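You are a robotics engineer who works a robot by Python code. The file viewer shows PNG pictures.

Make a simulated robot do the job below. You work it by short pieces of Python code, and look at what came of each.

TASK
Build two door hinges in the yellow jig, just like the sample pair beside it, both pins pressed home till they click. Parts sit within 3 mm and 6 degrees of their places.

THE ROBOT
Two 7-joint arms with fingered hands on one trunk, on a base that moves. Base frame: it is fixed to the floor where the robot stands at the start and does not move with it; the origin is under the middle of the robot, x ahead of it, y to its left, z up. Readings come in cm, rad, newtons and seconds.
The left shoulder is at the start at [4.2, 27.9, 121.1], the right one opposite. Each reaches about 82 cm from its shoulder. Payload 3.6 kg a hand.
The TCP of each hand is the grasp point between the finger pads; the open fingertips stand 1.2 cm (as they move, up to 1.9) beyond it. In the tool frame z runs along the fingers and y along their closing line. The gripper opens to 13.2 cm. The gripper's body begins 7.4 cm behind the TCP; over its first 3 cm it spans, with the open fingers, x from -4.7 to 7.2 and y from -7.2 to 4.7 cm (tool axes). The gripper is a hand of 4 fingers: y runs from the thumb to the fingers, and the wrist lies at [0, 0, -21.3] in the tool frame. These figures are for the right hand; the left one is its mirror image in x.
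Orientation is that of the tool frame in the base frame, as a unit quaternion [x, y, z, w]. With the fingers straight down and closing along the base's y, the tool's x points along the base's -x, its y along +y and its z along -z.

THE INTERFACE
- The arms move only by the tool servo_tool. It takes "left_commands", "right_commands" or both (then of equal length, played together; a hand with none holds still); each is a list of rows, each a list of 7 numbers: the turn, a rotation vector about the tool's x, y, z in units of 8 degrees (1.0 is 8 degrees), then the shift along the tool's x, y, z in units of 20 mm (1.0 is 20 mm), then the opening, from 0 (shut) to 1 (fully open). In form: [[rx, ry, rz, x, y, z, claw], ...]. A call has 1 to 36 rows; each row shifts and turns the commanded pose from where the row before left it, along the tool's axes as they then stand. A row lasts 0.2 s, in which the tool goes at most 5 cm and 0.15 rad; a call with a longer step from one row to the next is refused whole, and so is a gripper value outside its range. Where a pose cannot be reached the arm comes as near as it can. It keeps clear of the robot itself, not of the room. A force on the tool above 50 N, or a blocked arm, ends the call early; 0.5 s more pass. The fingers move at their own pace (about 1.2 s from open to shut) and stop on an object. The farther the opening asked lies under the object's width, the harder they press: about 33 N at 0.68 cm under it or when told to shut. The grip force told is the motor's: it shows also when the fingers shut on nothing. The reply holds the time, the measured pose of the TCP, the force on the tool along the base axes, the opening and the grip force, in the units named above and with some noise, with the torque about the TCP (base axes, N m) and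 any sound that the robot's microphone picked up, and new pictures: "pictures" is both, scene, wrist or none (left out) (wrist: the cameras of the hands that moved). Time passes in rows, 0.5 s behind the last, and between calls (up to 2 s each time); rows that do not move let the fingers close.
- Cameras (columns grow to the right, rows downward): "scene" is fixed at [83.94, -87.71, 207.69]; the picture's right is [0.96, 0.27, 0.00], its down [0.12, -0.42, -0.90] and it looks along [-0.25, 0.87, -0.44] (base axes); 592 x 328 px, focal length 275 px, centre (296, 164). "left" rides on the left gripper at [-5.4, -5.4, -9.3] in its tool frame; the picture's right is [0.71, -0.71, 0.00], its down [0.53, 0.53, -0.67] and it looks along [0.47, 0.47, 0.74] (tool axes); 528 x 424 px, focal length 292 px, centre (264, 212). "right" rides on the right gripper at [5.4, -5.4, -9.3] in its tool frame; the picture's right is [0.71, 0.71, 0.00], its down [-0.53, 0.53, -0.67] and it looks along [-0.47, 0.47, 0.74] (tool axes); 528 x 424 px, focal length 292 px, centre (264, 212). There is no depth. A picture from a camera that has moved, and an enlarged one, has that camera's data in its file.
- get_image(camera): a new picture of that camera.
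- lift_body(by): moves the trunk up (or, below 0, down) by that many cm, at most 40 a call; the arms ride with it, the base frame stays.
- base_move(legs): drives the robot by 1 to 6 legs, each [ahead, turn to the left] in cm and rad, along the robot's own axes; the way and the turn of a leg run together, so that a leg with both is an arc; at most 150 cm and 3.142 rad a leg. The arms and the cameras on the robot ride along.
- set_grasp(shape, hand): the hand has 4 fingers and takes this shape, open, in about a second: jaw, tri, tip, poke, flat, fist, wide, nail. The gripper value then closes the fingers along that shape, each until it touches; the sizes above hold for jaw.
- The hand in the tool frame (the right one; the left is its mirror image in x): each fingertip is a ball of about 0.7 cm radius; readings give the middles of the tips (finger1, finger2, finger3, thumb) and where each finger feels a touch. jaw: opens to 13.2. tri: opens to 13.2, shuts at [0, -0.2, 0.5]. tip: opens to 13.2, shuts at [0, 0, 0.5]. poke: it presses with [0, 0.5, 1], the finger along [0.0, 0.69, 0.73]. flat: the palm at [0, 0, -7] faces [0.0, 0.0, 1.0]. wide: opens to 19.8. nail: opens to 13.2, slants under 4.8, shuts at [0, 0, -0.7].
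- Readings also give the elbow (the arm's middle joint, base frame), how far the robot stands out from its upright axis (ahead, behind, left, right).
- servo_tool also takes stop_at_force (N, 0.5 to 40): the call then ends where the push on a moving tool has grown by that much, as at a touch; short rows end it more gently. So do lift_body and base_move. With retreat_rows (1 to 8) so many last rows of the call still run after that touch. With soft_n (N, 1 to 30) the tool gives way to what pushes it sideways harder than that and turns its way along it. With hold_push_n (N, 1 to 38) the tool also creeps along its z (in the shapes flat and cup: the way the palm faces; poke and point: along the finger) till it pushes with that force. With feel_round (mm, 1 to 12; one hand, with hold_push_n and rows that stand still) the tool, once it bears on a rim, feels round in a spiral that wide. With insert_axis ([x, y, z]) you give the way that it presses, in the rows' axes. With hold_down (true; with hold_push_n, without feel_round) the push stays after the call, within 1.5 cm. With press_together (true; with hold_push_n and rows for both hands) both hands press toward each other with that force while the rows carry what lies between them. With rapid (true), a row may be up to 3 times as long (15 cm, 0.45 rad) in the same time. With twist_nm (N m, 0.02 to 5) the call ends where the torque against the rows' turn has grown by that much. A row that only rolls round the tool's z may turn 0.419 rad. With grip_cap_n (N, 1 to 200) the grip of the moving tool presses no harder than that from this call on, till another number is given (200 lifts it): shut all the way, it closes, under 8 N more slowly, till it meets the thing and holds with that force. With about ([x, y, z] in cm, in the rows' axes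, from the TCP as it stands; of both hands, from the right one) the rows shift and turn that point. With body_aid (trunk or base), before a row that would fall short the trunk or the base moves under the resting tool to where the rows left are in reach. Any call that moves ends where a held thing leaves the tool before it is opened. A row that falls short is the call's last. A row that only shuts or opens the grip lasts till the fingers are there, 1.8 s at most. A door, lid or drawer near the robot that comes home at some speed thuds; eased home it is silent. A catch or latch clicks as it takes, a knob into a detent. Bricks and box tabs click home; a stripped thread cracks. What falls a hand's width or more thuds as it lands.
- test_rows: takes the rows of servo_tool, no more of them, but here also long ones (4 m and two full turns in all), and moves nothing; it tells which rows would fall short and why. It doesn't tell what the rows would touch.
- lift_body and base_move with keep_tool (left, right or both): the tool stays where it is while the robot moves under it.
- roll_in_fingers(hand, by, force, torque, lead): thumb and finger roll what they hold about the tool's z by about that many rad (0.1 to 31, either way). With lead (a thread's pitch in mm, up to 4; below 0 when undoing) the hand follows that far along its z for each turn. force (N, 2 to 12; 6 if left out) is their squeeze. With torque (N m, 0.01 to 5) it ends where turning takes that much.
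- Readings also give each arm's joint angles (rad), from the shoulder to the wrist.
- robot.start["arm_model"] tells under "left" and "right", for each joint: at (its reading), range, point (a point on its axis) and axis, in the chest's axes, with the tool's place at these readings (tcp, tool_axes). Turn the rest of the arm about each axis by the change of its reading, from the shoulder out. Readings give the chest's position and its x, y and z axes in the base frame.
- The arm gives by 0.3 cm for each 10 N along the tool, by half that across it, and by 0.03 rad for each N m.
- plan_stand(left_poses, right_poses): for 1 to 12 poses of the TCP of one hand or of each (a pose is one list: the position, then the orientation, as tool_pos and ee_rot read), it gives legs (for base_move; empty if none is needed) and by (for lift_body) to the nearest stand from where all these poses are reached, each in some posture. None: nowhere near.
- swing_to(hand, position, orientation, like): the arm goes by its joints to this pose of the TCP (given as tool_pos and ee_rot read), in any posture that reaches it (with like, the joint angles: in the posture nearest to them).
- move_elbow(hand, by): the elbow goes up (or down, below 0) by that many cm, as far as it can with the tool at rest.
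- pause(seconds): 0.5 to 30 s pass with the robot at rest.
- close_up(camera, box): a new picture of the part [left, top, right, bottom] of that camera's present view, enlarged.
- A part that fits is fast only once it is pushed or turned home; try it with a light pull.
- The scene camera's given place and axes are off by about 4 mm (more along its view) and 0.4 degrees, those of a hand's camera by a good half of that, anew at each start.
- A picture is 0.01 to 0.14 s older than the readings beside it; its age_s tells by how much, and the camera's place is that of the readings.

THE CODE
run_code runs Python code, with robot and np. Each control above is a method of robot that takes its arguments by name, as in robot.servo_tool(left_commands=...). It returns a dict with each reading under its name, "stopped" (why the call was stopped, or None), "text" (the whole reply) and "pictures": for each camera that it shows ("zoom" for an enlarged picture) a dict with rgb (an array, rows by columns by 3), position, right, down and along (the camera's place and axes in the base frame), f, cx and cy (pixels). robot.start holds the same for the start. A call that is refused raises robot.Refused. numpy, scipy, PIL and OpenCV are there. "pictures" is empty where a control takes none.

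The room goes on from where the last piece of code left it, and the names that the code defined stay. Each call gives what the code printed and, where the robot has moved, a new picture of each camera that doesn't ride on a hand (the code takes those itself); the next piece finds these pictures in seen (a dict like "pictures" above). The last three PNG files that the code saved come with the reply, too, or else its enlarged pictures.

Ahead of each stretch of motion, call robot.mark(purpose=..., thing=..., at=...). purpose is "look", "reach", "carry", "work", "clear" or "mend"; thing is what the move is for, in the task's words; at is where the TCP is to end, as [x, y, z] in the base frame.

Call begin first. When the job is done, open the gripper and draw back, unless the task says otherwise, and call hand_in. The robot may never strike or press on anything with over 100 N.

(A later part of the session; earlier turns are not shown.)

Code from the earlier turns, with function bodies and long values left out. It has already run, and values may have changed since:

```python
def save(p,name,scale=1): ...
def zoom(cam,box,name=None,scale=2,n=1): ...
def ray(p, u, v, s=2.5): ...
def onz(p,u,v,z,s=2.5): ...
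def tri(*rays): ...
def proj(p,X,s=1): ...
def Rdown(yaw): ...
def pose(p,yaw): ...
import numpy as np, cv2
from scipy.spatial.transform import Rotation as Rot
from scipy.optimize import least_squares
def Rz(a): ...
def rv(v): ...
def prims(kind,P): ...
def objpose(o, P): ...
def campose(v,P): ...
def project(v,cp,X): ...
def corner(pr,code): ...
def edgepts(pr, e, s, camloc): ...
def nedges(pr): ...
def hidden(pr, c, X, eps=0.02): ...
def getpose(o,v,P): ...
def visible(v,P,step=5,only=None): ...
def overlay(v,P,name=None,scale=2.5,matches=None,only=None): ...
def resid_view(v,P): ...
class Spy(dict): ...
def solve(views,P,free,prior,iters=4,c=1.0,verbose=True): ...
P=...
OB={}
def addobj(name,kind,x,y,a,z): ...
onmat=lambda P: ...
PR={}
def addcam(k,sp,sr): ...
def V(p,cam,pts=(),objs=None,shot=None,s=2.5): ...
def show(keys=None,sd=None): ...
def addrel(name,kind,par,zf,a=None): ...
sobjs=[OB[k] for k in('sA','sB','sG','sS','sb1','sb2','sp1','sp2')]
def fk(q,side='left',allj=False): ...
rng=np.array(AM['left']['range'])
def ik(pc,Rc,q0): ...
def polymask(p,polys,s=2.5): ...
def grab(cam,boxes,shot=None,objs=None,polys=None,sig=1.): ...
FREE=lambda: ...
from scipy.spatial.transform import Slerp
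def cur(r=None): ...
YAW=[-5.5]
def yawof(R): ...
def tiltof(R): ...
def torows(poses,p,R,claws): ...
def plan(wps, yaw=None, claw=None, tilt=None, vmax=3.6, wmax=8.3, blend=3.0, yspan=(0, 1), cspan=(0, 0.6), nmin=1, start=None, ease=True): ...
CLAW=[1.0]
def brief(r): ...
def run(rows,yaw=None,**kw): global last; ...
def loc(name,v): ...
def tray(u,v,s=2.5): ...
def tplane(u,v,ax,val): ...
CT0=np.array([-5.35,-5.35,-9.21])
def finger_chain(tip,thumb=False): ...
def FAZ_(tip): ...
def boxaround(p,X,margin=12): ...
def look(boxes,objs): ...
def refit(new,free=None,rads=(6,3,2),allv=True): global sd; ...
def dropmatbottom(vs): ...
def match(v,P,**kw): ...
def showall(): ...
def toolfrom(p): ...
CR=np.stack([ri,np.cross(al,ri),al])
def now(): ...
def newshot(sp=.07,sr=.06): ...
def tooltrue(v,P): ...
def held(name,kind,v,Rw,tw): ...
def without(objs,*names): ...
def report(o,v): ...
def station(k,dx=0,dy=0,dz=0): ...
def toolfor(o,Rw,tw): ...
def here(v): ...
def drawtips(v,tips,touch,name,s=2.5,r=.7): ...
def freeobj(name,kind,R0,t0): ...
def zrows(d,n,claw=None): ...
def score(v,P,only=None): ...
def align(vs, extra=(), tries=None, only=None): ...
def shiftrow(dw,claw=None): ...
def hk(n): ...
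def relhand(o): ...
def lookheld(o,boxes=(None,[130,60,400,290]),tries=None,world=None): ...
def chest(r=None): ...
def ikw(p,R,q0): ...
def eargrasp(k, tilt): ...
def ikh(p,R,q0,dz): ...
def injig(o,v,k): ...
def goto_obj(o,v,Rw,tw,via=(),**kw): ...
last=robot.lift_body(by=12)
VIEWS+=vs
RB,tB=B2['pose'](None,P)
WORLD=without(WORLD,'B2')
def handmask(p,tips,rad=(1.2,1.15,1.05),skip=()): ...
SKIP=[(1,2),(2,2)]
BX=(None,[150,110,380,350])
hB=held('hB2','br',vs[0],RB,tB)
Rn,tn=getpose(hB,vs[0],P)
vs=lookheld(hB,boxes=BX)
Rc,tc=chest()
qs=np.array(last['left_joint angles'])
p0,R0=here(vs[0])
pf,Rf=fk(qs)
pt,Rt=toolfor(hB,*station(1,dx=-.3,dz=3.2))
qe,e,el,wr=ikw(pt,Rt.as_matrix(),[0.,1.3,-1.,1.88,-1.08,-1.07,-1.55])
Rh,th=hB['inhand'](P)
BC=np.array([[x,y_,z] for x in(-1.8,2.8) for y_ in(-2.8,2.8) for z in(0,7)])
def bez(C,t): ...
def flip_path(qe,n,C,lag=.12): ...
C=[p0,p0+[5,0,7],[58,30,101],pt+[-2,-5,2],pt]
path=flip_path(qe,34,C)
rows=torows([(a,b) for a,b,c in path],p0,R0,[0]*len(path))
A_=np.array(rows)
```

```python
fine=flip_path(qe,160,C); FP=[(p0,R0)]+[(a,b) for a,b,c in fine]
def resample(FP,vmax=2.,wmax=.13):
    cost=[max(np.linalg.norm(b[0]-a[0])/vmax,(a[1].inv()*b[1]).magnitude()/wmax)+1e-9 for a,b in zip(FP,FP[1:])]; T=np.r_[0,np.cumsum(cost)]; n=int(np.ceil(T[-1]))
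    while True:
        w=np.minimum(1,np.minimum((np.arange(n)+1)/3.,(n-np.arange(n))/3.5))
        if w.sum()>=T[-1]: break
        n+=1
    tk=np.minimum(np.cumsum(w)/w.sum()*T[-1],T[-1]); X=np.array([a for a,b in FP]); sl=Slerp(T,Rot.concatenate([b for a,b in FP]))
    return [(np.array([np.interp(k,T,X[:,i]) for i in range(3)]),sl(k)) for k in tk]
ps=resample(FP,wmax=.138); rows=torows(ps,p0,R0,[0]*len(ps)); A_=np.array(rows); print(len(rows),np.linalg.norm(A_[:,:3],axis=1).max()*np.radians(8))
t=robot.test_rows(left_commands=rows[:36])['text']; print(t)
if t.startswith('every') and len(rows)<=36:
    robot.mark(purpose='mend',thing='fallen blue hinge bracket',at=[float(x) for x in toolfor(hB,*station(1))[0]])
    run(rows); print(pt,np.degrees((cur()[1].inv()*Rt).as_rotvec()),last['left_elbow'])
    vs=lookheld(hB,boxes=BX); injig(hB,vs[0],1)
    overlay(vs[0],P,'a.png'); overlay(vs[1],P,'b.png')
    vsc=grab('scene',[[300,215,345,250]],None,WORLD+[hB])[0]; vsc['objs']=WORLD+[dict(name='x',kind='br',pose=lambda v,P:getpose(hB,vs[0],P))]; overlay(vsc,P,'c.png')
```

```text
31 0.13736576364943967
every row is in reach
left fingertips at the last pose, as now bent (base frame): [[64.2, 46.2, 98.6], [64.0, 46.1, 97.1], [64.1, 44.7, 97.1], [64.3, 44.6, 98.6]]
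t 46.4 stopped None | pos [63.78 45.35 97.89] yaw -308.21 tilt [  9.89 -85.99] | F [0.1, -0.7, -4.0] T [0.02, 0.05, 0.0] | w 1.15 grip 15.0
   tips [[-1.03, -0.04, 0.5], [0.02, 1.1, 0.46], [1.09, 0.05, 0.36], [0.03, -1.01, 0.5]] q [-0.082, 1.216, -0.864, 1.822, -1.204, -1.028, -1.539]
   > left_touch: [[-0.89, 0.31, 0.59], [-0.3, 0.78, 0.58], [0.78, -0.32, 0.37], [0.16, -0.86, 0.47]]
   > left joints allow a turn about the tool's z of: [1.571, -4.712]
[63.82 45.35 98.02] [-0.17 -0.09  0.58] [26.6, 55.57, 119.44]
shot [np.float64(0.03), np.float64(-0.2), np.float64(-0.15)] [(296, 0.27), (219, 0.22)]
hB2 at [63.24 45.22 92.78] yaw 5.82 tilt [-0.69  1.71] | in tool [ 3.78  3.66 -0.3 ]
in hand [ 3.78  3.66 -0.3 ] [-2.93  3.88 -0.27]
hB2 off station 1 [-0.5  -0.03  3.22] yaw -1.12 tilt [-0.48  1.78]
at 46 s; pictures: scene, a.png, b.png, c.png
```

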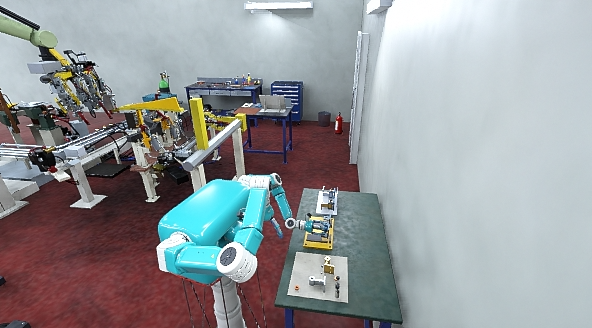

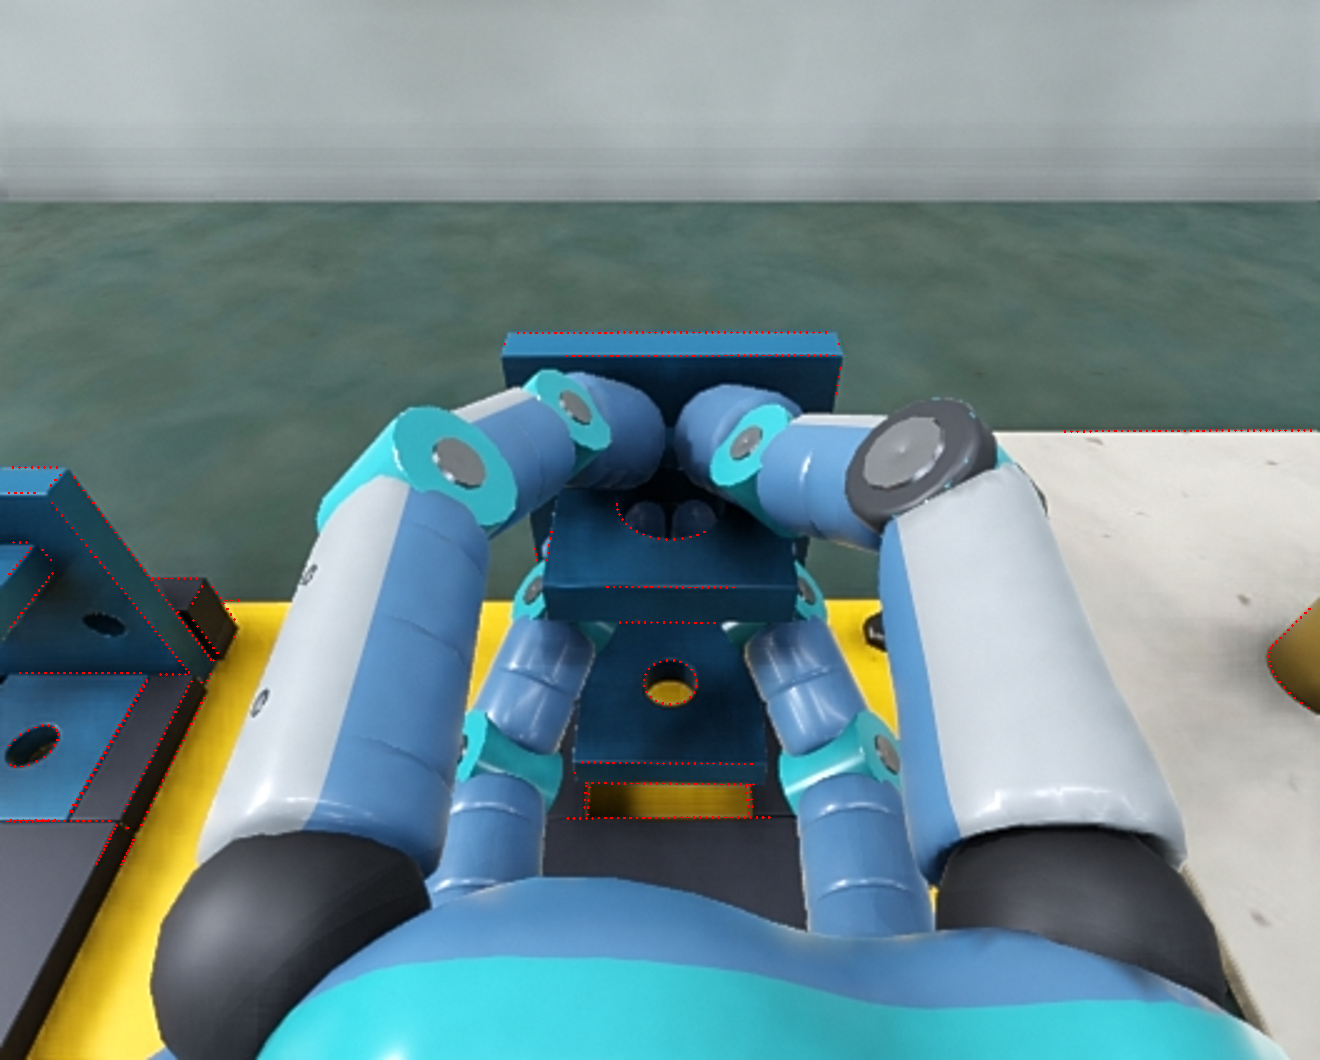

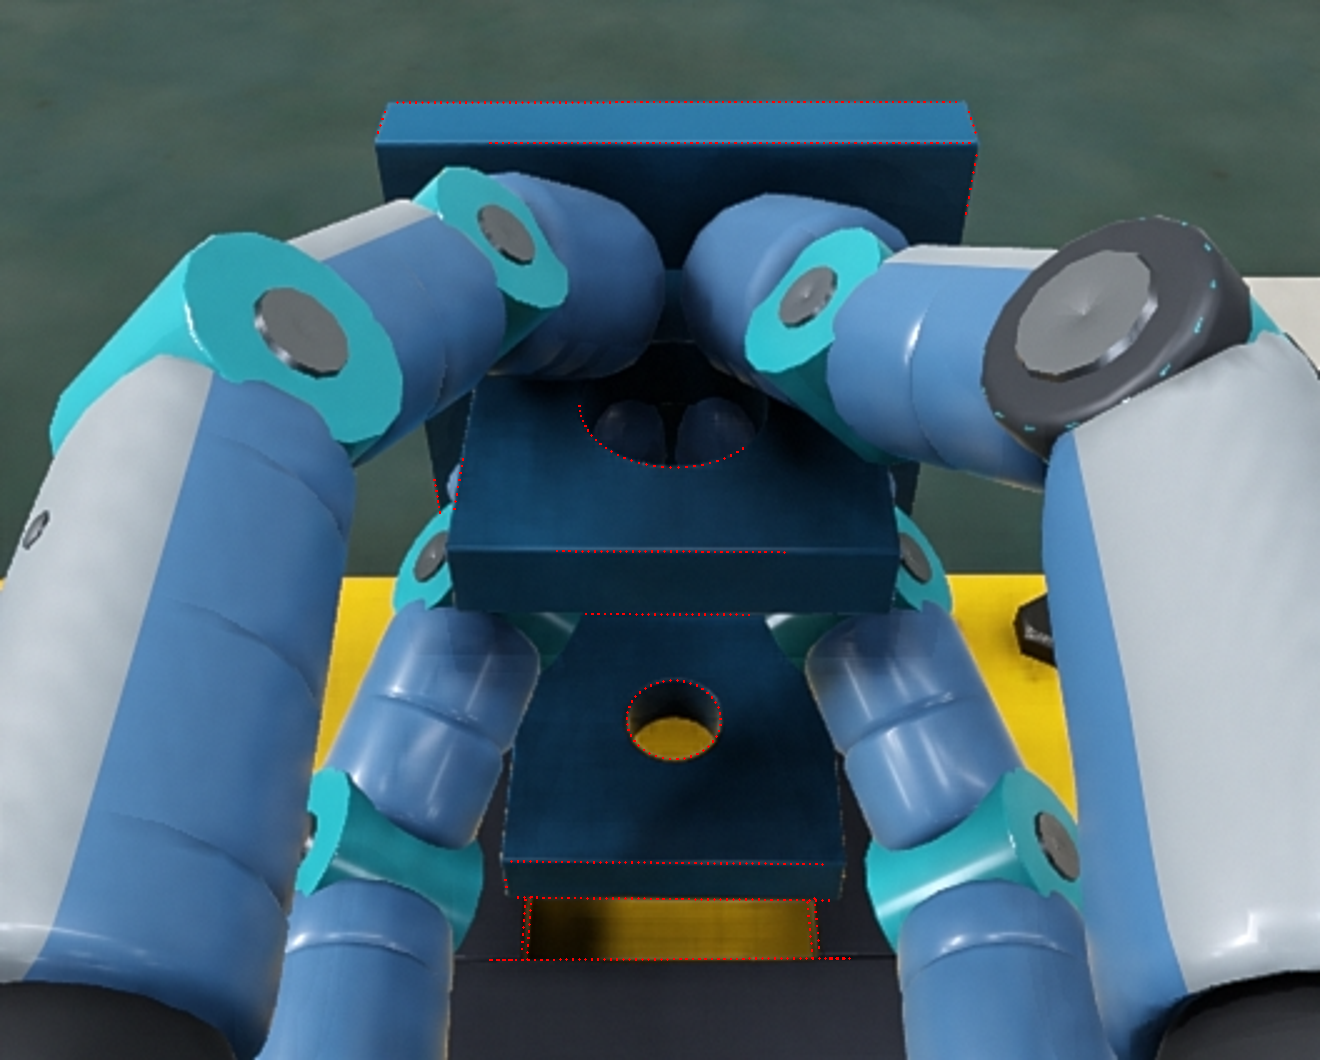

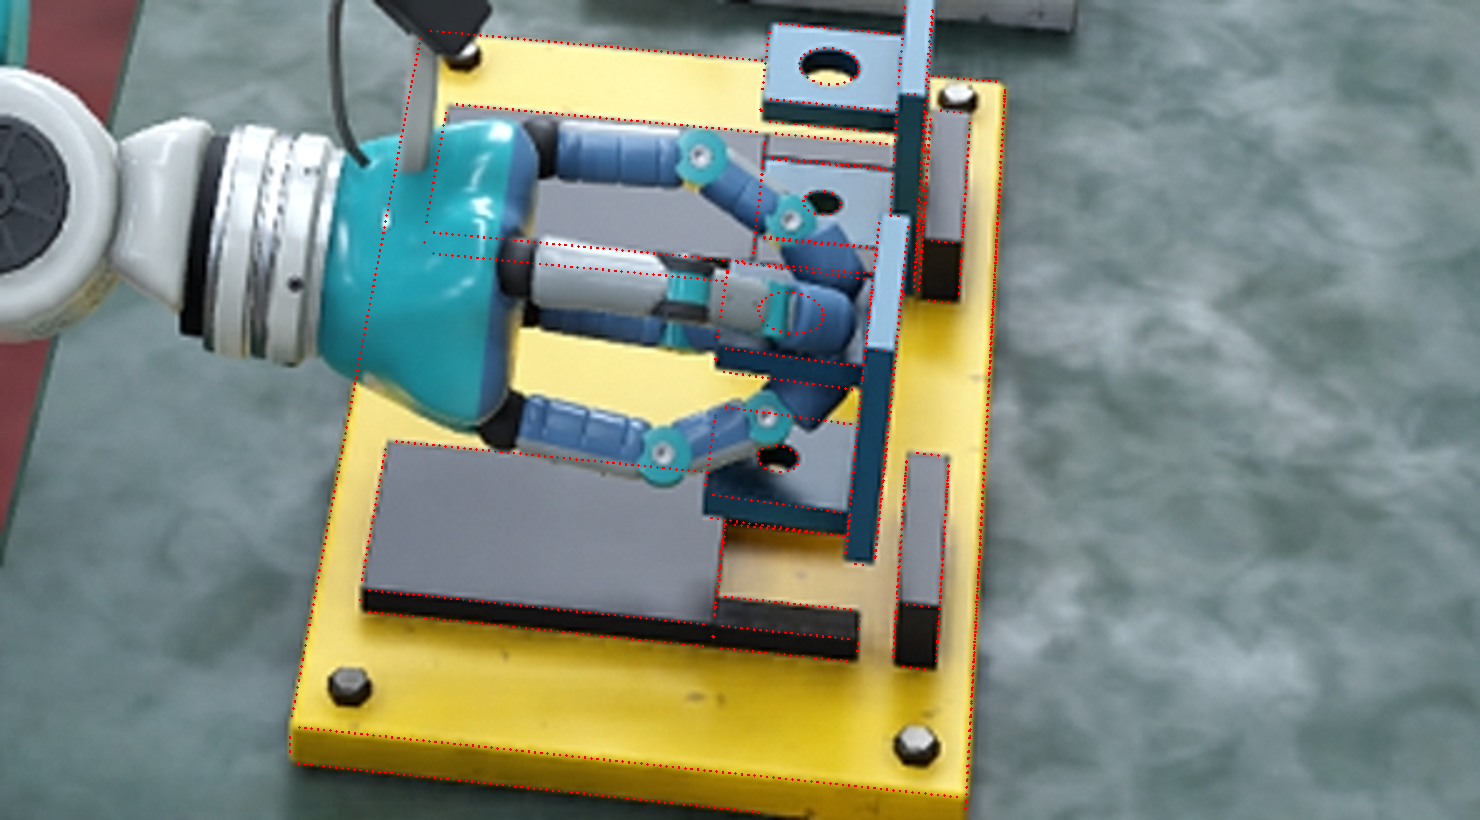

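```python
def extmask(v,vh,tips):
    p=v['p']; H,W=p['rgb'].shape[:2]; m=np.zeros((H,W),np.uint8); Rt,tt=tooltrue(vh,P); cp=campose(v,P); S=[]
    for i,t in enumerate(tips):
        c=finger_chain(t,i==3)
        for k in range(3):
            for s in np.linspace(0,1,6): S.append((c[k]+s*(c[k+1]-c[k]),(1.35,1.25,1.05)[k]))
    S+=[([0,0,-10.5],5.3),([0,0,-15],4),([0,0,-18],4),([0,0,-21.3],5.3),(CT0*1.1,2.3),(CT0*[.7,.7,1.2],2)]
    for X,r_ in S:
        Xw=Rt@np.array(X,float)+tt; u=project(v,cp,Xw); cv2.circle(m,(int(u[0]),int(u[1])),int(r_*p['f']/((Xw-cp[1])@cp[0][:,2])+1),1,-1)
    return m>0
def sceneview(box,vh,heldobj=None,world=None,cam='scene'):
    objs=list(world or WORLD)
    if heldobj: objs.append(dict(name=heldobj['name'],kind=heldobj['kind'],pose=lambda v,P:getpose(heldobj,vh,P)))
    v=grab(cam,[box],newshot(.03,.005),objs)[0]; v['mask']=extmask(v,vh,last['left_fingertips']); return v
def joint(vs,vsc,extra,rads=(4,2.5,2)):
    ks=hk(vs[0]['shot'])+hk(vsc['shot'])+list(extra)
    for rad in rads:
        for v in vs+[vsc]: v['M']=match(v,P,rad=rad,step=4 if v is vsc else 6)
        solve(vs+[vsc],P,ks,PR,iters=2,c=rad/4,verbose=False)
    print([(len(r_),round(float(np.median(np.abs(r_))),2)) for r_ in[resid_view(v,P) for v in vs+[vsc]]])
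vsc=sceneview([300,215,345,250],vs[0],hB); joint(vs,vsc,hk('hB2')); injig(hB,vs[0],1); print(relhand(hB))
def lin(p0,R0,targets,vmax=.5,wmax=.03):
    out=[]
    for p1,R1 in targets:
        n=int(np.ceil(max(np.linalg.norm(p1-p0)/vmax,(R0.inv()*R1).magnitude()/wmax,1e-6))); d=(R0.inv()*R1).as_rotvec()
        out+=[(p0+(p1-p0)*k/n,R0*Rot.from_rotvec(d*k/n)) for k in range(1,n+1)]; p0,R0=p1,R1
    return out
def objrows(o,v,goals,**kw):
    p0,R0=here(v); ps=lin(p0,R0,[toolfor(o,*g) for g in goals],**kw); return torows(ps,p0,R0,[CLAW[0]]*len(ps))
rows=objrows(hB,vs[0],[station(1,dx=-.12,dz=2.4),station(1,dx=-.1,dz=1.1)])
run(rows,stop_at_force=3)
vs=lookheld(hB,boxes=BX); injig(hB,vs[0],1)
vsc=sceneview([305,220,345,250],vs[0],hB); joint(vs,vsc,hk('hB2')); injig(hB,vs[0],1); print(relhand(hB))
overlay(vs[1],P,'a.png'); overlay(vsc,P,'b.png');
```

```text
[(296, 0.26), (221, 0.23), (891, 0.37)]
hB2 off station 1 [-0.51 -0.03  3.23] yaw -1.23 tilt [-0.53  1.87]
(array([ 3.78,  3.66, -0.31]), array([-2.9 ,  3.99, -0.28]))
t 47.9 stopped None | pos [64.02 45.41 95.73] yaw -308.30 tilt [ 11.55 -87.86] | F [0.5, -0.8, -2.6] T [-0.03, 0.03, 0.02] | w 1.15 grip 14.9
   tips [[-1.03, -0.04, 0.5], [0.02, 1.1, 0.46], [1.09, 0.05, 0.36], [0.03, -1.01, 0.5]] q [-0.063, 1.133, -0.883, 1.716, -1.279, -1.052, -1.513]
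   > left_touch: [[-0.95, 0.29, 0.55], [-0.36, 0.76, 0.66], [0.79, -0.34, 0.49], [0.2, -0.86, 0.47]]
   > left joints allow a turn about the tool's z of: [1.571, -4.538]
shot [np.float64(-0.0), np.float64(-0.15), np.float64(-0.12)] [(305, 0.21), (204, 0.2)]
hB2 at [63.56 45.27 90.75] yaw 6.44 tilt [0.21 0.07] | in tool [ 3.77  3.66 -0.31]
in hand [ 3.77  3.66 -0.31] [-2.7   4.23 -0.42]
hB2 off station 1 [-0.18 -0.02  1.19] yaw -0.50 tilt [0.22 0.05]
[(305, 0.23), (201, 0.23), (961, 0.38)]
hB2 off station 1 [-0.16 -0.    1.19] yaw -0.15 tilt [0.42 0.1 ]
(array([ 3.77,  3.67, -0.31]), array([-2.96,  3.99, -0.21]))
at 48 s; pictures: scene, a.png, b.png
```

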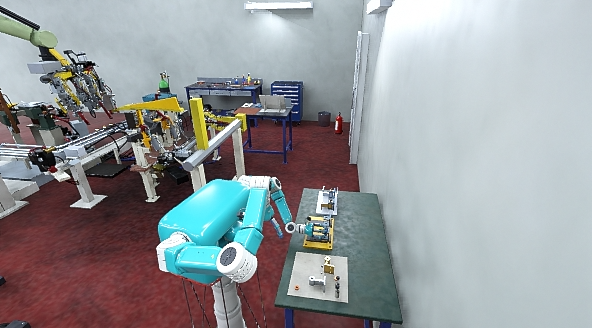

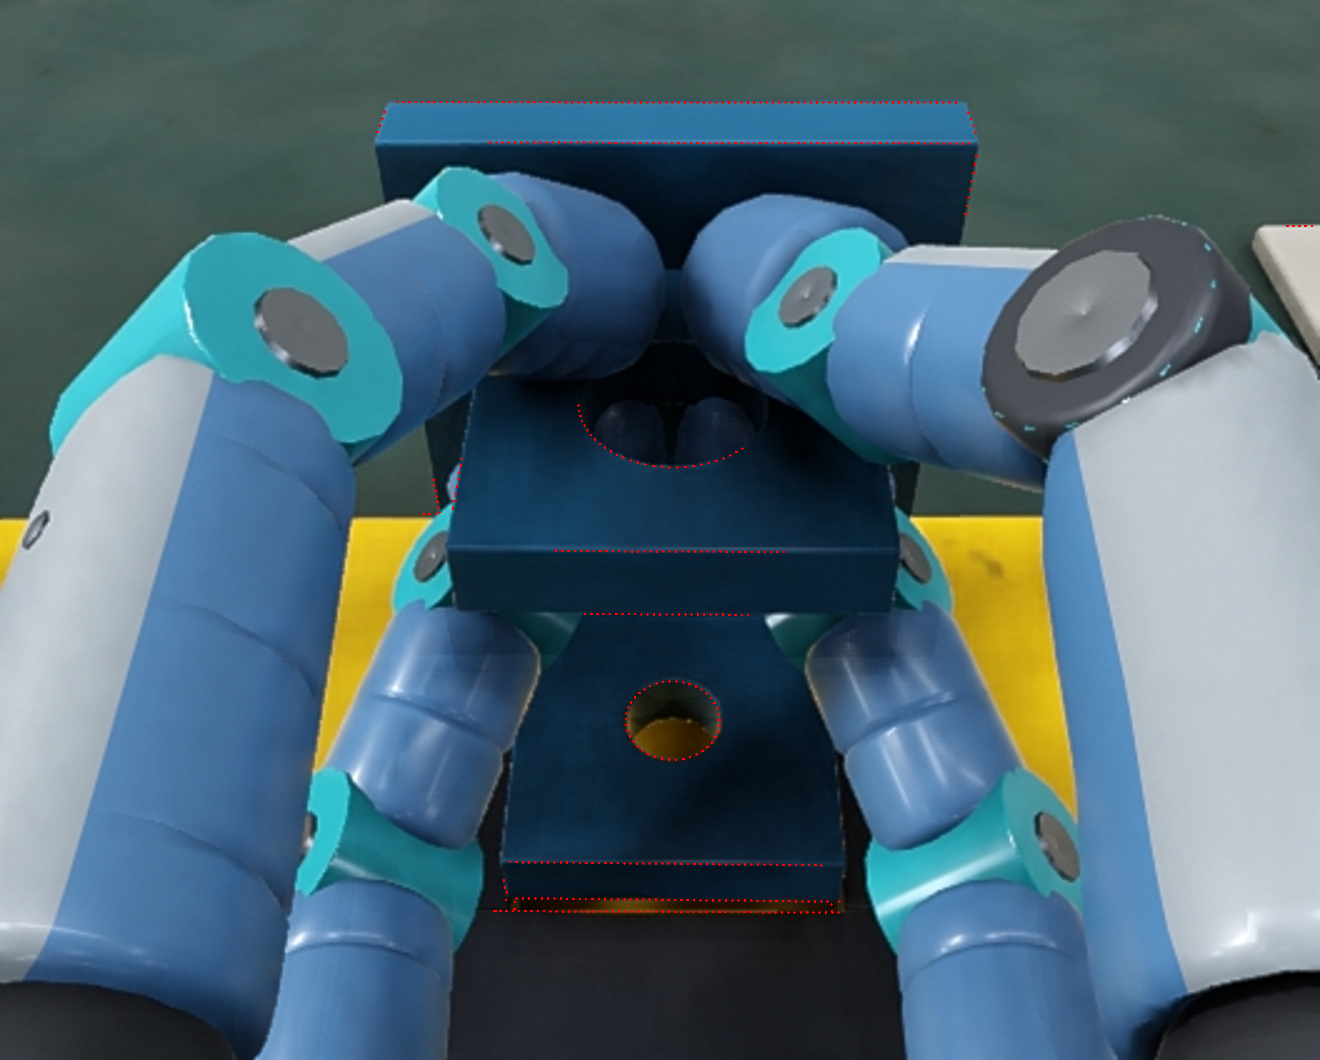

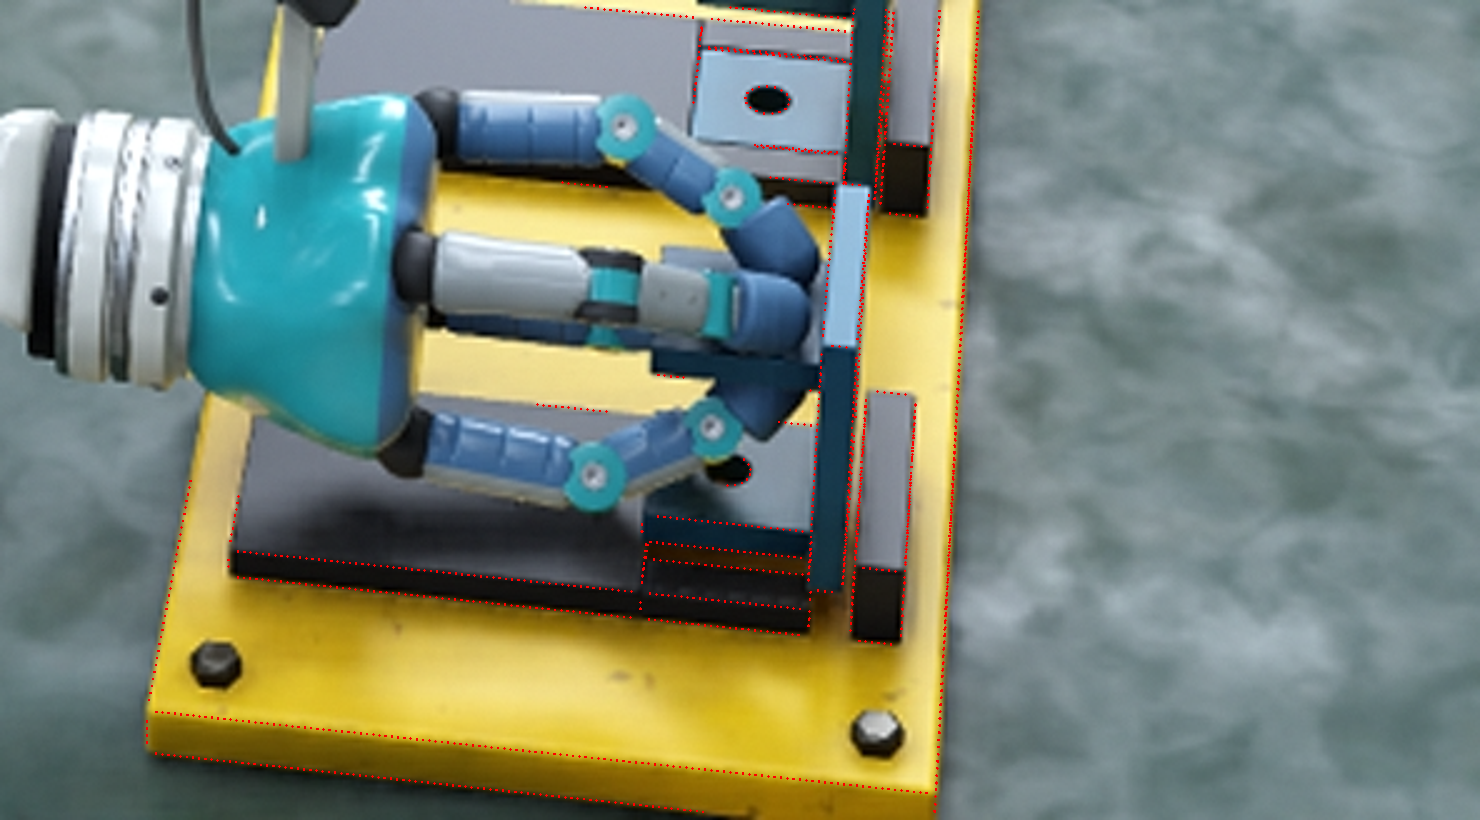

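```python
rows=objrows(hB,vs[0],[station(1,dx=.02,dz=1.05),station(1,dx=.02,dz=-.2)],vmax=.16)
run(rows,stop_at_force=4)
vs=lookheld(hB,boxes=BX); injig(hB,vs[0],1)
vsc=sceneview([305,220,345,250],vs[0],hB); joint(vs,vsc,hk('hB2')); injig(hB,vs[0],1); print(relhand(hB))
overlay(vs[1],P,'a.png'); overlay(vsc,P,'b.png');
```

```text
t 50.6 stopped stopped in row 10 (left hand): the force on the tool changed by as much as was asked; the commanded pose now lies on the row's line, as far along as the tool got | pos [64.12 45.28 94.57] yaw -307.08 tilt [ 12.71 -87.62] | F [-0.7, 0.0, -0.9] T [0.03, -0.02, 0.03] | w 1.15 grip 14.8
   tips [[-1.03, -0.04, 0.5], [-0.01, 1.11, 0.36], [1.09, 0.05, 0.36], [0.03, -1.01, 0.5]] q [-0.052, 1.096, -0.89, 1.667, -1.297, -1.051, -1.491]
   > left_touch: [[-0.91, 0.33, 0.67], [-0.3, 0.85, 0.64], [0.77, -0.34, 0.53], [0.24, -0.99, 0.47]]
   > left joints allow a turn about the tool's z of: [1.571, -4.538]
   > stopped in row 10 (left hand): the force on the tool changed by as much as was asked; the commanded pose now lies on the row's line, as far along as the tool got
shot [np.float64(0.03), np.float64(-0.21), np.float64(-0.18)] [(313, 0.21), (188, 0.21)]
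hB2 at [63.64 45.24 89.62] yaw 7.30 tilt [ 0.07 -0.03] | in tool [ 3.76  3.67 -0.33]
in hand [ 3.76  3.67 -0.33] [-3.06  3.93 -0.14]
hB2 off station 1 [-0.09 -0.06  0.05] yaw 0.36 tilt [ 0.06 -0.04]
[(322, 0.23), (210, 0.31), (978, 0.47)]
hB2 off station 1 [-0.08 -0.05  0.04] yaw 0.37 tilt [0.1  0.12]
(array([ 3.76,  3.68, -0.32]), array([-3.17,  4.  , -0.07]))
at 51 s; pictures: scene, a.png, b.png
```

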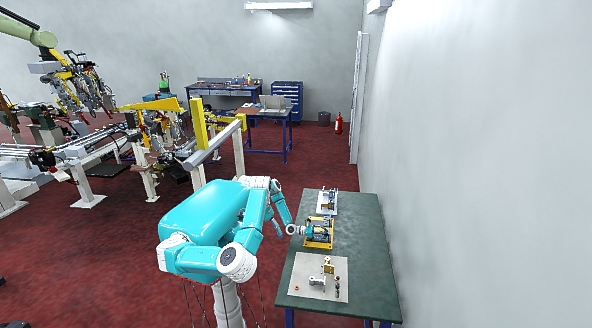

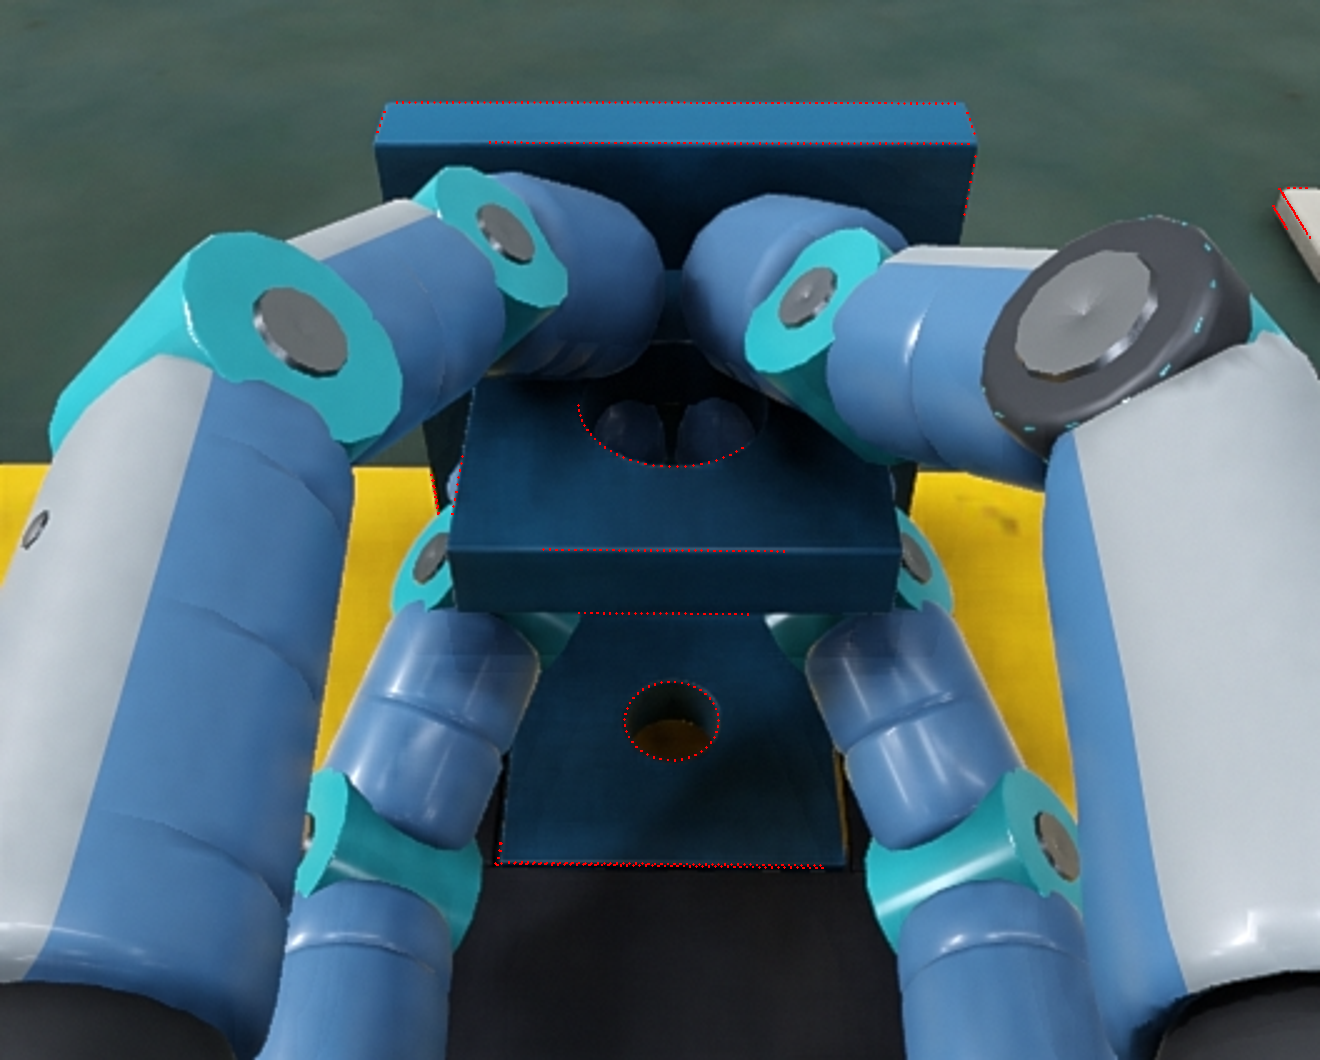

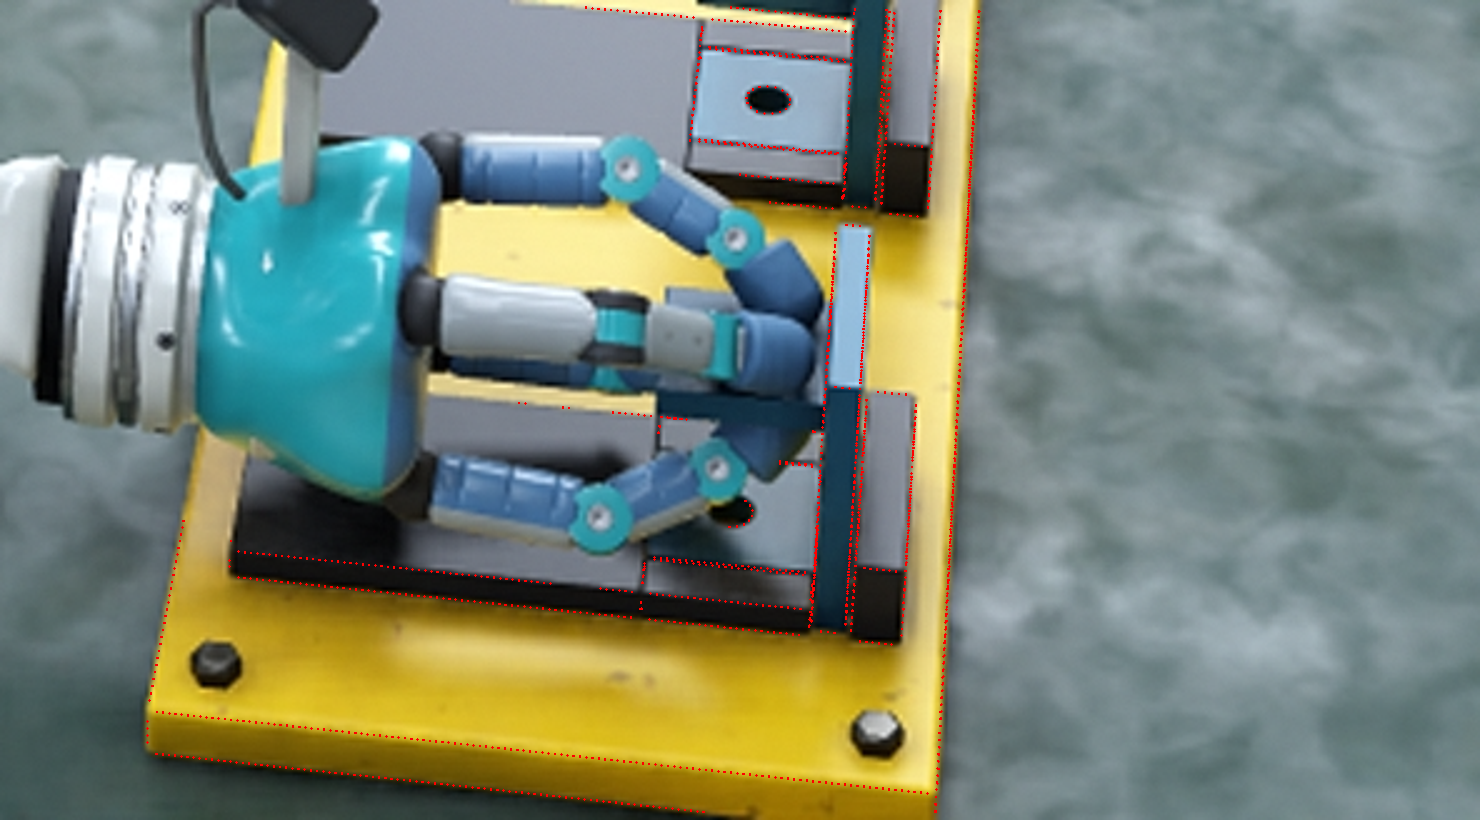

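```python
RA,tA=getpose(hB,vs[0],P)
addobj('B3','br',tA[0],tA[1],np.degrees(np.arctan2(RA[1,0],RA[0,0])),lambda P:P['zj'])
WORLD=WORLD+[OB['B3']]
robot.mark(purpose='clear',thing='bracket in the right station',at=[59.5,44.8,96.5])
run([[0,0,0,0,0,0,4.6/13.2]])
SKIP=[]
vs=look(BX,WORLD); align(vs,['B3.x','B3.y','B3.a']); injig(OB['B3'],vs[0],1)
vsc=sceneview([305,220,345,250],vs[0]); overlay(vs[1],P,'a.png'); overlay(vsc,P,'b.png');
```

```text
t 52.0 stopped None | pos [64.09 45.43 94.61] yaw -307.08 tilt [ 12.55 -87.59] | F [0.7, 0.8, -0.1] T [0.01, 0.02, 0.0] | w 4.63 grip 0.1
   tips [[-3.02, 0.03, 0.5], [-0.02, 2.9, 0.47], [2.91, 0.07, 0.5], [-0.06, -3.01, 0.54]] q [-0.052, 1.094, -0.892, 1.665, -1.299, -1.051, -1.489]
   > left_mean force: [-0.5, 0.01, 0.38]
   > left joints allow a turn about the tool's z of: [1.571, -4.538]
shot [np.float64(-0.11), np.float64(-0.14), np.float64(-0.17)] [(267, 0.37), (320, 0.39)]
B3 off station 1 [-0.08 -0.05  0.  ] yaw 0.35 tilt [0. 0.]
at 52 s; pictures: scene, a.png, b.png
```

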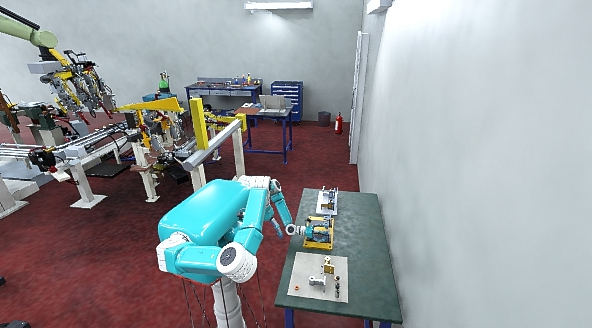

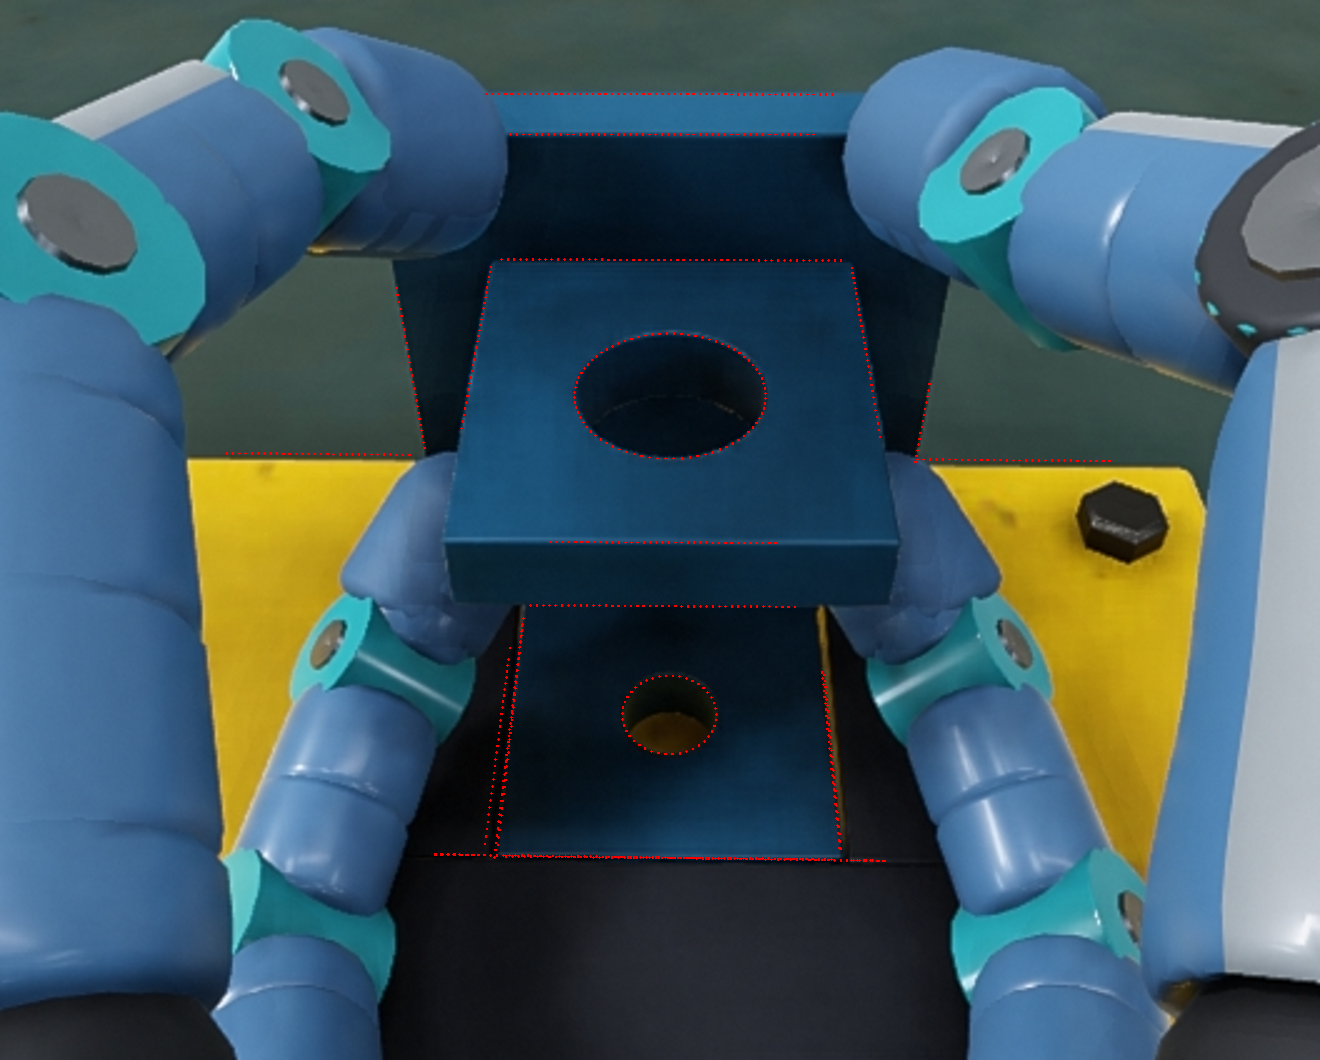

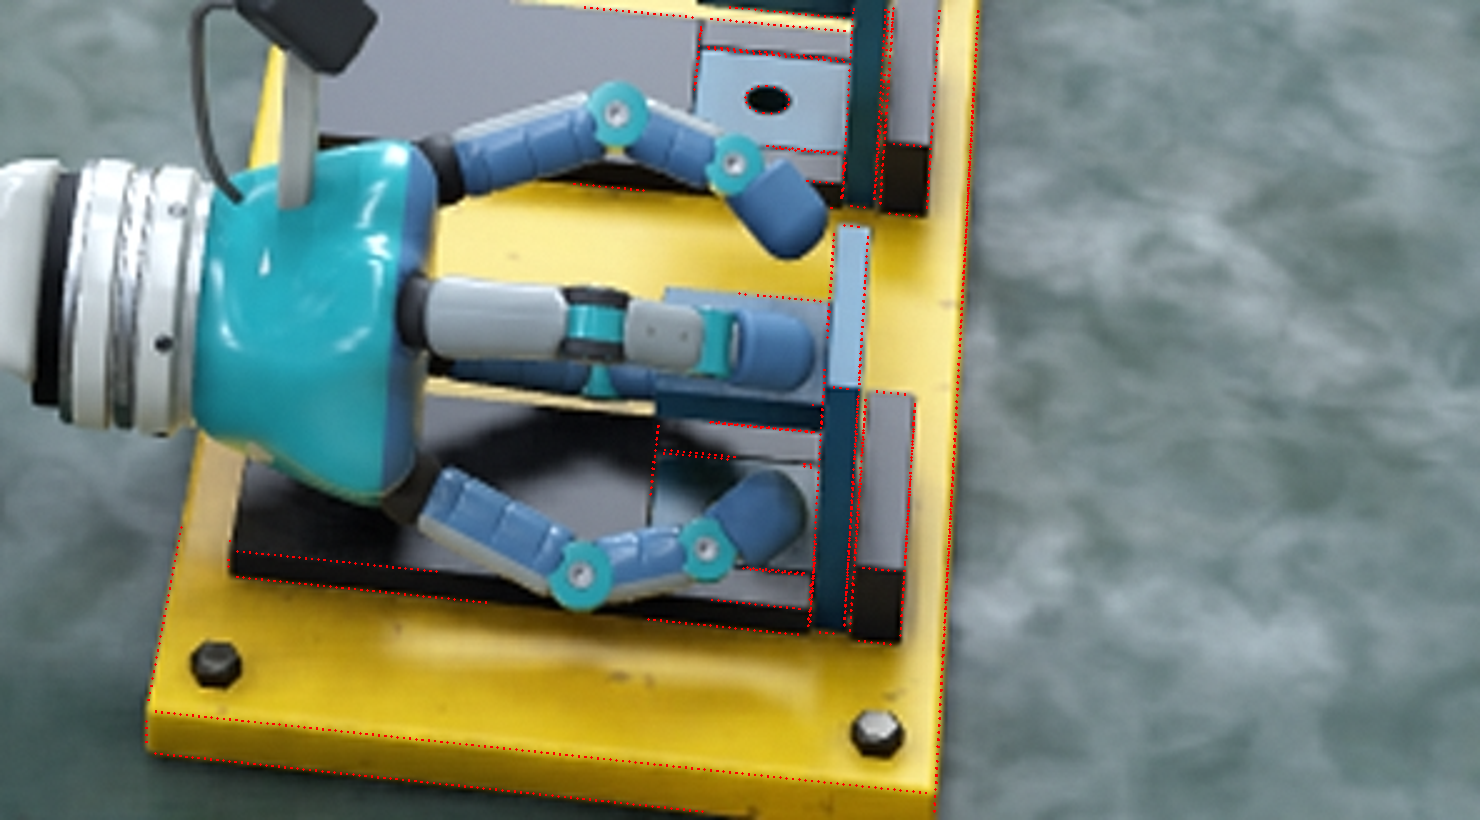

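```python
def handspheres(width,shape='jaw'):
    rho=width/2+.7; S=[]
    for i,d in enumerate([(-1,0),(0,1),(1,0),(0,-1)]):
        tip=[d[0]*rho,d[1]*rho,.5]
        if shape=='tip' and i in(0,2): tip=[d[0]*9.6,0,SIDEZ]
        c=finger_chain(tip,i==3)
        for k in range(3):
            for s in np.linspace(0,1,4): S.append(np.r_[c[k]+s*(c[k+1]-c[k]),(1.1,1.05,.95-.2*s)[k]])
    S+=[[0,0,-11,4.4],[0,0,-15,3.2],[0,0,-18,3.5],[0,0,-21.3,5],np.r_[CT0*1.1,2.]]
    return np.array(S)
SIDEZ=-1.
def sdist(pr,X):
    if pr[0]=='b':
        lo=np.array(pr[1::2]); hi=np.array(pr[2::2]); d=np.abs(X-(lo+hi)/2)-(hi-lo)/2
    elif pr[0]=='c':
        d=np.stack([np.hypot(X[:,0]-pr[1],X[:,1]-pr[2])-pr[3],np.abs(X[:,2]-(pr[4]+pr[5])/2)-(pr[5]-pr[4])/2],1)
    else: return np.full(len(X),99.)
    return np.linalg.norm(np.maximum(d,0),axis=1)+np.minimum(d.max(1),0)
def clearance(poses,widths,objs=None,shape='jaw',extra=None):
    res={}; cache={}
    for k,((p_,R_),w) in enumerate(zip(poses,widths)):
        key=round(w,1)
        if key not in cache: cache[key]=handspheres(w,shape) if extra is None else np.vstack([handspheres(w,shape),extra])
        S=cache[key]; X=R_.apply(S[:,:3])+p_
        for o in objs or WORLD+sobjs:
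            R,t=getpose(o,None,P); d=min((sdist(pr,(X-t)@R)-S[:,3]).min() for pr in prims(o['kind'],P))
            if d<res.get(o['name'],(4,))[0]: res[o['name']]=(round(float(d),2),k)
    return res
def rowposes(rows,p,R):
    out=[]
    for r_ in rows:
        p=p+R.apply(np.array(r_[3:6])*2); R=R*Rot.from_rotvec(np.array(r_[:3])*np.radians(8)); out.append((p,R))
    return out
def leafgrasp(name):
    s=1 if OB[name]['kind']=='silver' else -1
    return loc(name,[-P['L']-P['lt']/2,s*1.3,4.4+.5])
gS=leafgrasp('S'); yS=np.degrees(P['S.a'])-225; print(gS,yS)
Rc,tc=chest(); pa,Ra=here(vs[0]); p0=pa+Ra.apply([0,0,-3.9])+[0,0,.6]; R0=Ra
qs=ikw(p0,R0.as_matrix(),last['left_joint angles'])[0]; pf,Rf=fk(qs); print(qs)
pt,Rt=gS+[0,0,3.2],Rdown(yS); qe=ikw(pt,Rt.as_matrix(),[1.1,.8,-1.2,1.4,-1.6,1.3,-1.2])[0]; print(qe)
C=[p0,p0+[-2.5,-.5,3.5],[58,41,109],[69,16,108],pt+[0,0,5],pt]
fine=flip_path(qe,120,C,lag=.06)
FP=[(pa,Ra)]+lin(pa,Ra,[(p0,R0)],vmax=.2)+[(a,b) for a,b,c in fine]
ps=resample(FP,vmax=3.,wmax=.14); n=len(ps); wd=np.interp(np.arange(n),[n*.4,n*.7],[4.6,3.4]); rows=torows(ps,pa,Ra,wd/13.2)
print(n,clearance(ps,wd)); 
for p_,R_ in ps[::2]: print(p_,R_.apply([0,0,1]))
print(robot.test_rows(left_commands=rows[:36])['text'])
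```

```text
[69.88 11.25 93.64] -36.84862745384464
[-0.17  1.12 -0.85  1.77 -1.34 -1.09 -1.52]
[ 1.32  0.66 -1.58  1.4  -1.63  1.18 -1.1 ]
24 {'jig': (0.1, 0), 'B3': (0.56, 1), 'S': (1.52, 23), 'p2': (3.15, 23), 'p1': (2.92, 23)}
[63.13 45.18 94.91] [ 0.99  0.14 -0.02]
[59.53 44.43 96.83] [ 0.99  0.11 -0.03]
[59.17 43.42 98.8 ] [ 0.98 -0.1  -0.16]
[ 59.29  41.79 100.61] [ 0.91 -0.28 -0.3 ]
[ 60.21  38.17 102.93] [ 0.79 -0.43 -0.44]
[ 61.95  32.97 104.61] [ 0.66 -0.55 -0.51]
[ 63.92  27.62 105.21] [ 0.54 -0.63 -0.56]
[ 65.95  22.25 104.89] [ 0.4  -0.65 -0.64]
[ 67.89  17.07 103.52] [ 0.25 -0.59 -0.77]
[ 69.15  13.56 101.48] [ 0.12 -0.42 -0.9 ]
[69.73 11.82 99.33] [ 0.05 -0.18 -0.98]
[69.87 11.31 97.66] [ 0.01 -0.   -1.  ]
every row is in reach
left fingertips at the last pose, as now bent (base frame): [[72.3, 9.5, 96.1], [71.6, 13.7, 96.1], [67.5, 13.1, 96.1], [68.1, 9.0, 96.1]]
at 52 s; pictures: scene
```

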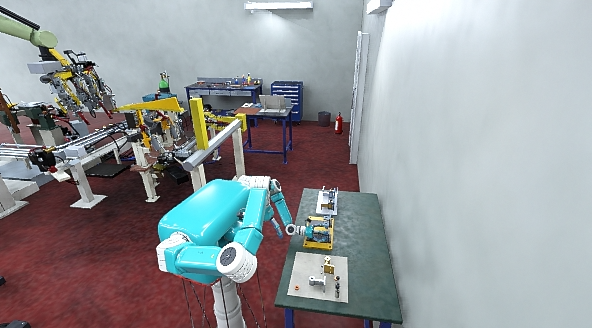

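```python
p0=pa+Ra.apply([0,0,-4.3])+[0,0,.7]
qs=ikw(p0,R0.as_matrix(),last['left_joint angles'])[0]; pf,Rf=fk(qs)
C=[p0,p0+[-2.5,-.5,3.],[58,41,109],[69,16,108],pt+[0,0,5],pt]
fine=flip_path(qe,120,C,lag=.06)
ps=[(pa+(p0-pa)*k,Ra) for k in(.15,.4,.7,1.)]+resample([(p0,R0)]+[(a,b) for a,b,c in fine],vmax=3.,wmax=.14)
n=len(ps); wd=np.interp(np.arange(n),[n*.4,n*.7],[4.6,3.4]); rows=torows(ps,pa,Ra,wd/13.2); print(n,clearance(ps,wd))
t=robot.test_rows(left_commands=rows)['text']; print(t)
if t.startswith('every'):
    robot.mark(purpose='reach',thing='silver hinge leaf',at=[float(x) for x in gS])
    YAW[0]=yS; run(rows,yS)
    vs=look([None,[150,20,480,285]],WORLD); align(vs); VIEWS+=vs
    vsc=sceneview([300,205,345,250],vs[0]); 
    for rad in(3,2):
        vsc['M']=match(vsc,P,rad=rad,step=4); solve([vsc],P,hk(vsc['shot'])+['B3.x','B3.y','B3.a'],PR,iters=2,c=.5,verbose=False)
    VIEWS.append(vsc); refit(vs,rads=(3,2),allv=False,free=hk(vs[0]['shot'])); solve(VIEWS,P,FREE(),PR,iters=2,c=.5,verbose=False)
    injig(OB['B3'],None,1); injig(OB['A3'],None,2); show(['S.x','S.y','S.a','zm','zj','rb','hb','L','lt','l0','l1','lh','hw','wt']+hk('left'))
    print(here(vs[0])[0],leafgrasp('S'))
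    overlay(vs[0],P,'a.png'); overlay(vsc,P,'b.png')
```

```text
26 {'jig': (0.06, 0), 'B3': (0.54, 2), 'S': (1.52, 25), 'p2': (3.15, 25), 'p1': (2.91, 25)}
every row is in reach
left fingertips at the last pose, as now bent (base frame): [[72.2, 9.5, 96.1], [71.6, 13.6, 96.1], [67.5, 13.1, 96.1], [68.0, 8.9, 96.1]]
t 57.7 stopped None | pos [69.9  11.16 96.72] yaw -36.83 tilt [0. 0.] | F [-0.5, 0.0, -0.3] T [0.0, -0.01, 0.01] | w 3.36 grip 0.1
   tips [[-2.5, 0.04, 0.5], [-0.02, 2.24, 0.58], [2.42, 0.03, 0.49], [0.01, -2.44, 0.67]] q [1.148, 0.639, -1.304, 1.414, -1.826, 1.361, -1.119]
   > left joints allow a turn about the tool's z of: [1.92, -4.538]
shot [np.float64(-0.01), np.float64(0.03), np.float64(0.05)] [(355, 0.26), (189, 0.32)]
[(355, 0.25), (189, 0.32)]
B3 off station 1 [-0.   32.16  0.  ] yaw 3.51 tilt [0. 0.]
A3 off station 2 [-0.06 -0.03  0.  ] yaw -0.37 tilt [0. 0.]
S.x=63.38, S.y=11.63, S.a=188.13, zm=88.75, zj=89.57, rb=1.49, hb=3.81, L=6.00, lt=0.76, l0=0.57, l1=4.78, lh=5.76, hw=2.96, wt=0.55, left.0=-0.12, left.1=-0.01, left.2=-0.02, left.3=0.09, left.4=-0.00, left.5=0.12
[69.88 11.26 96.7 ] [69.88 11.24 93.65]
at 58 s; pictures: scene, a.png, b.png
```

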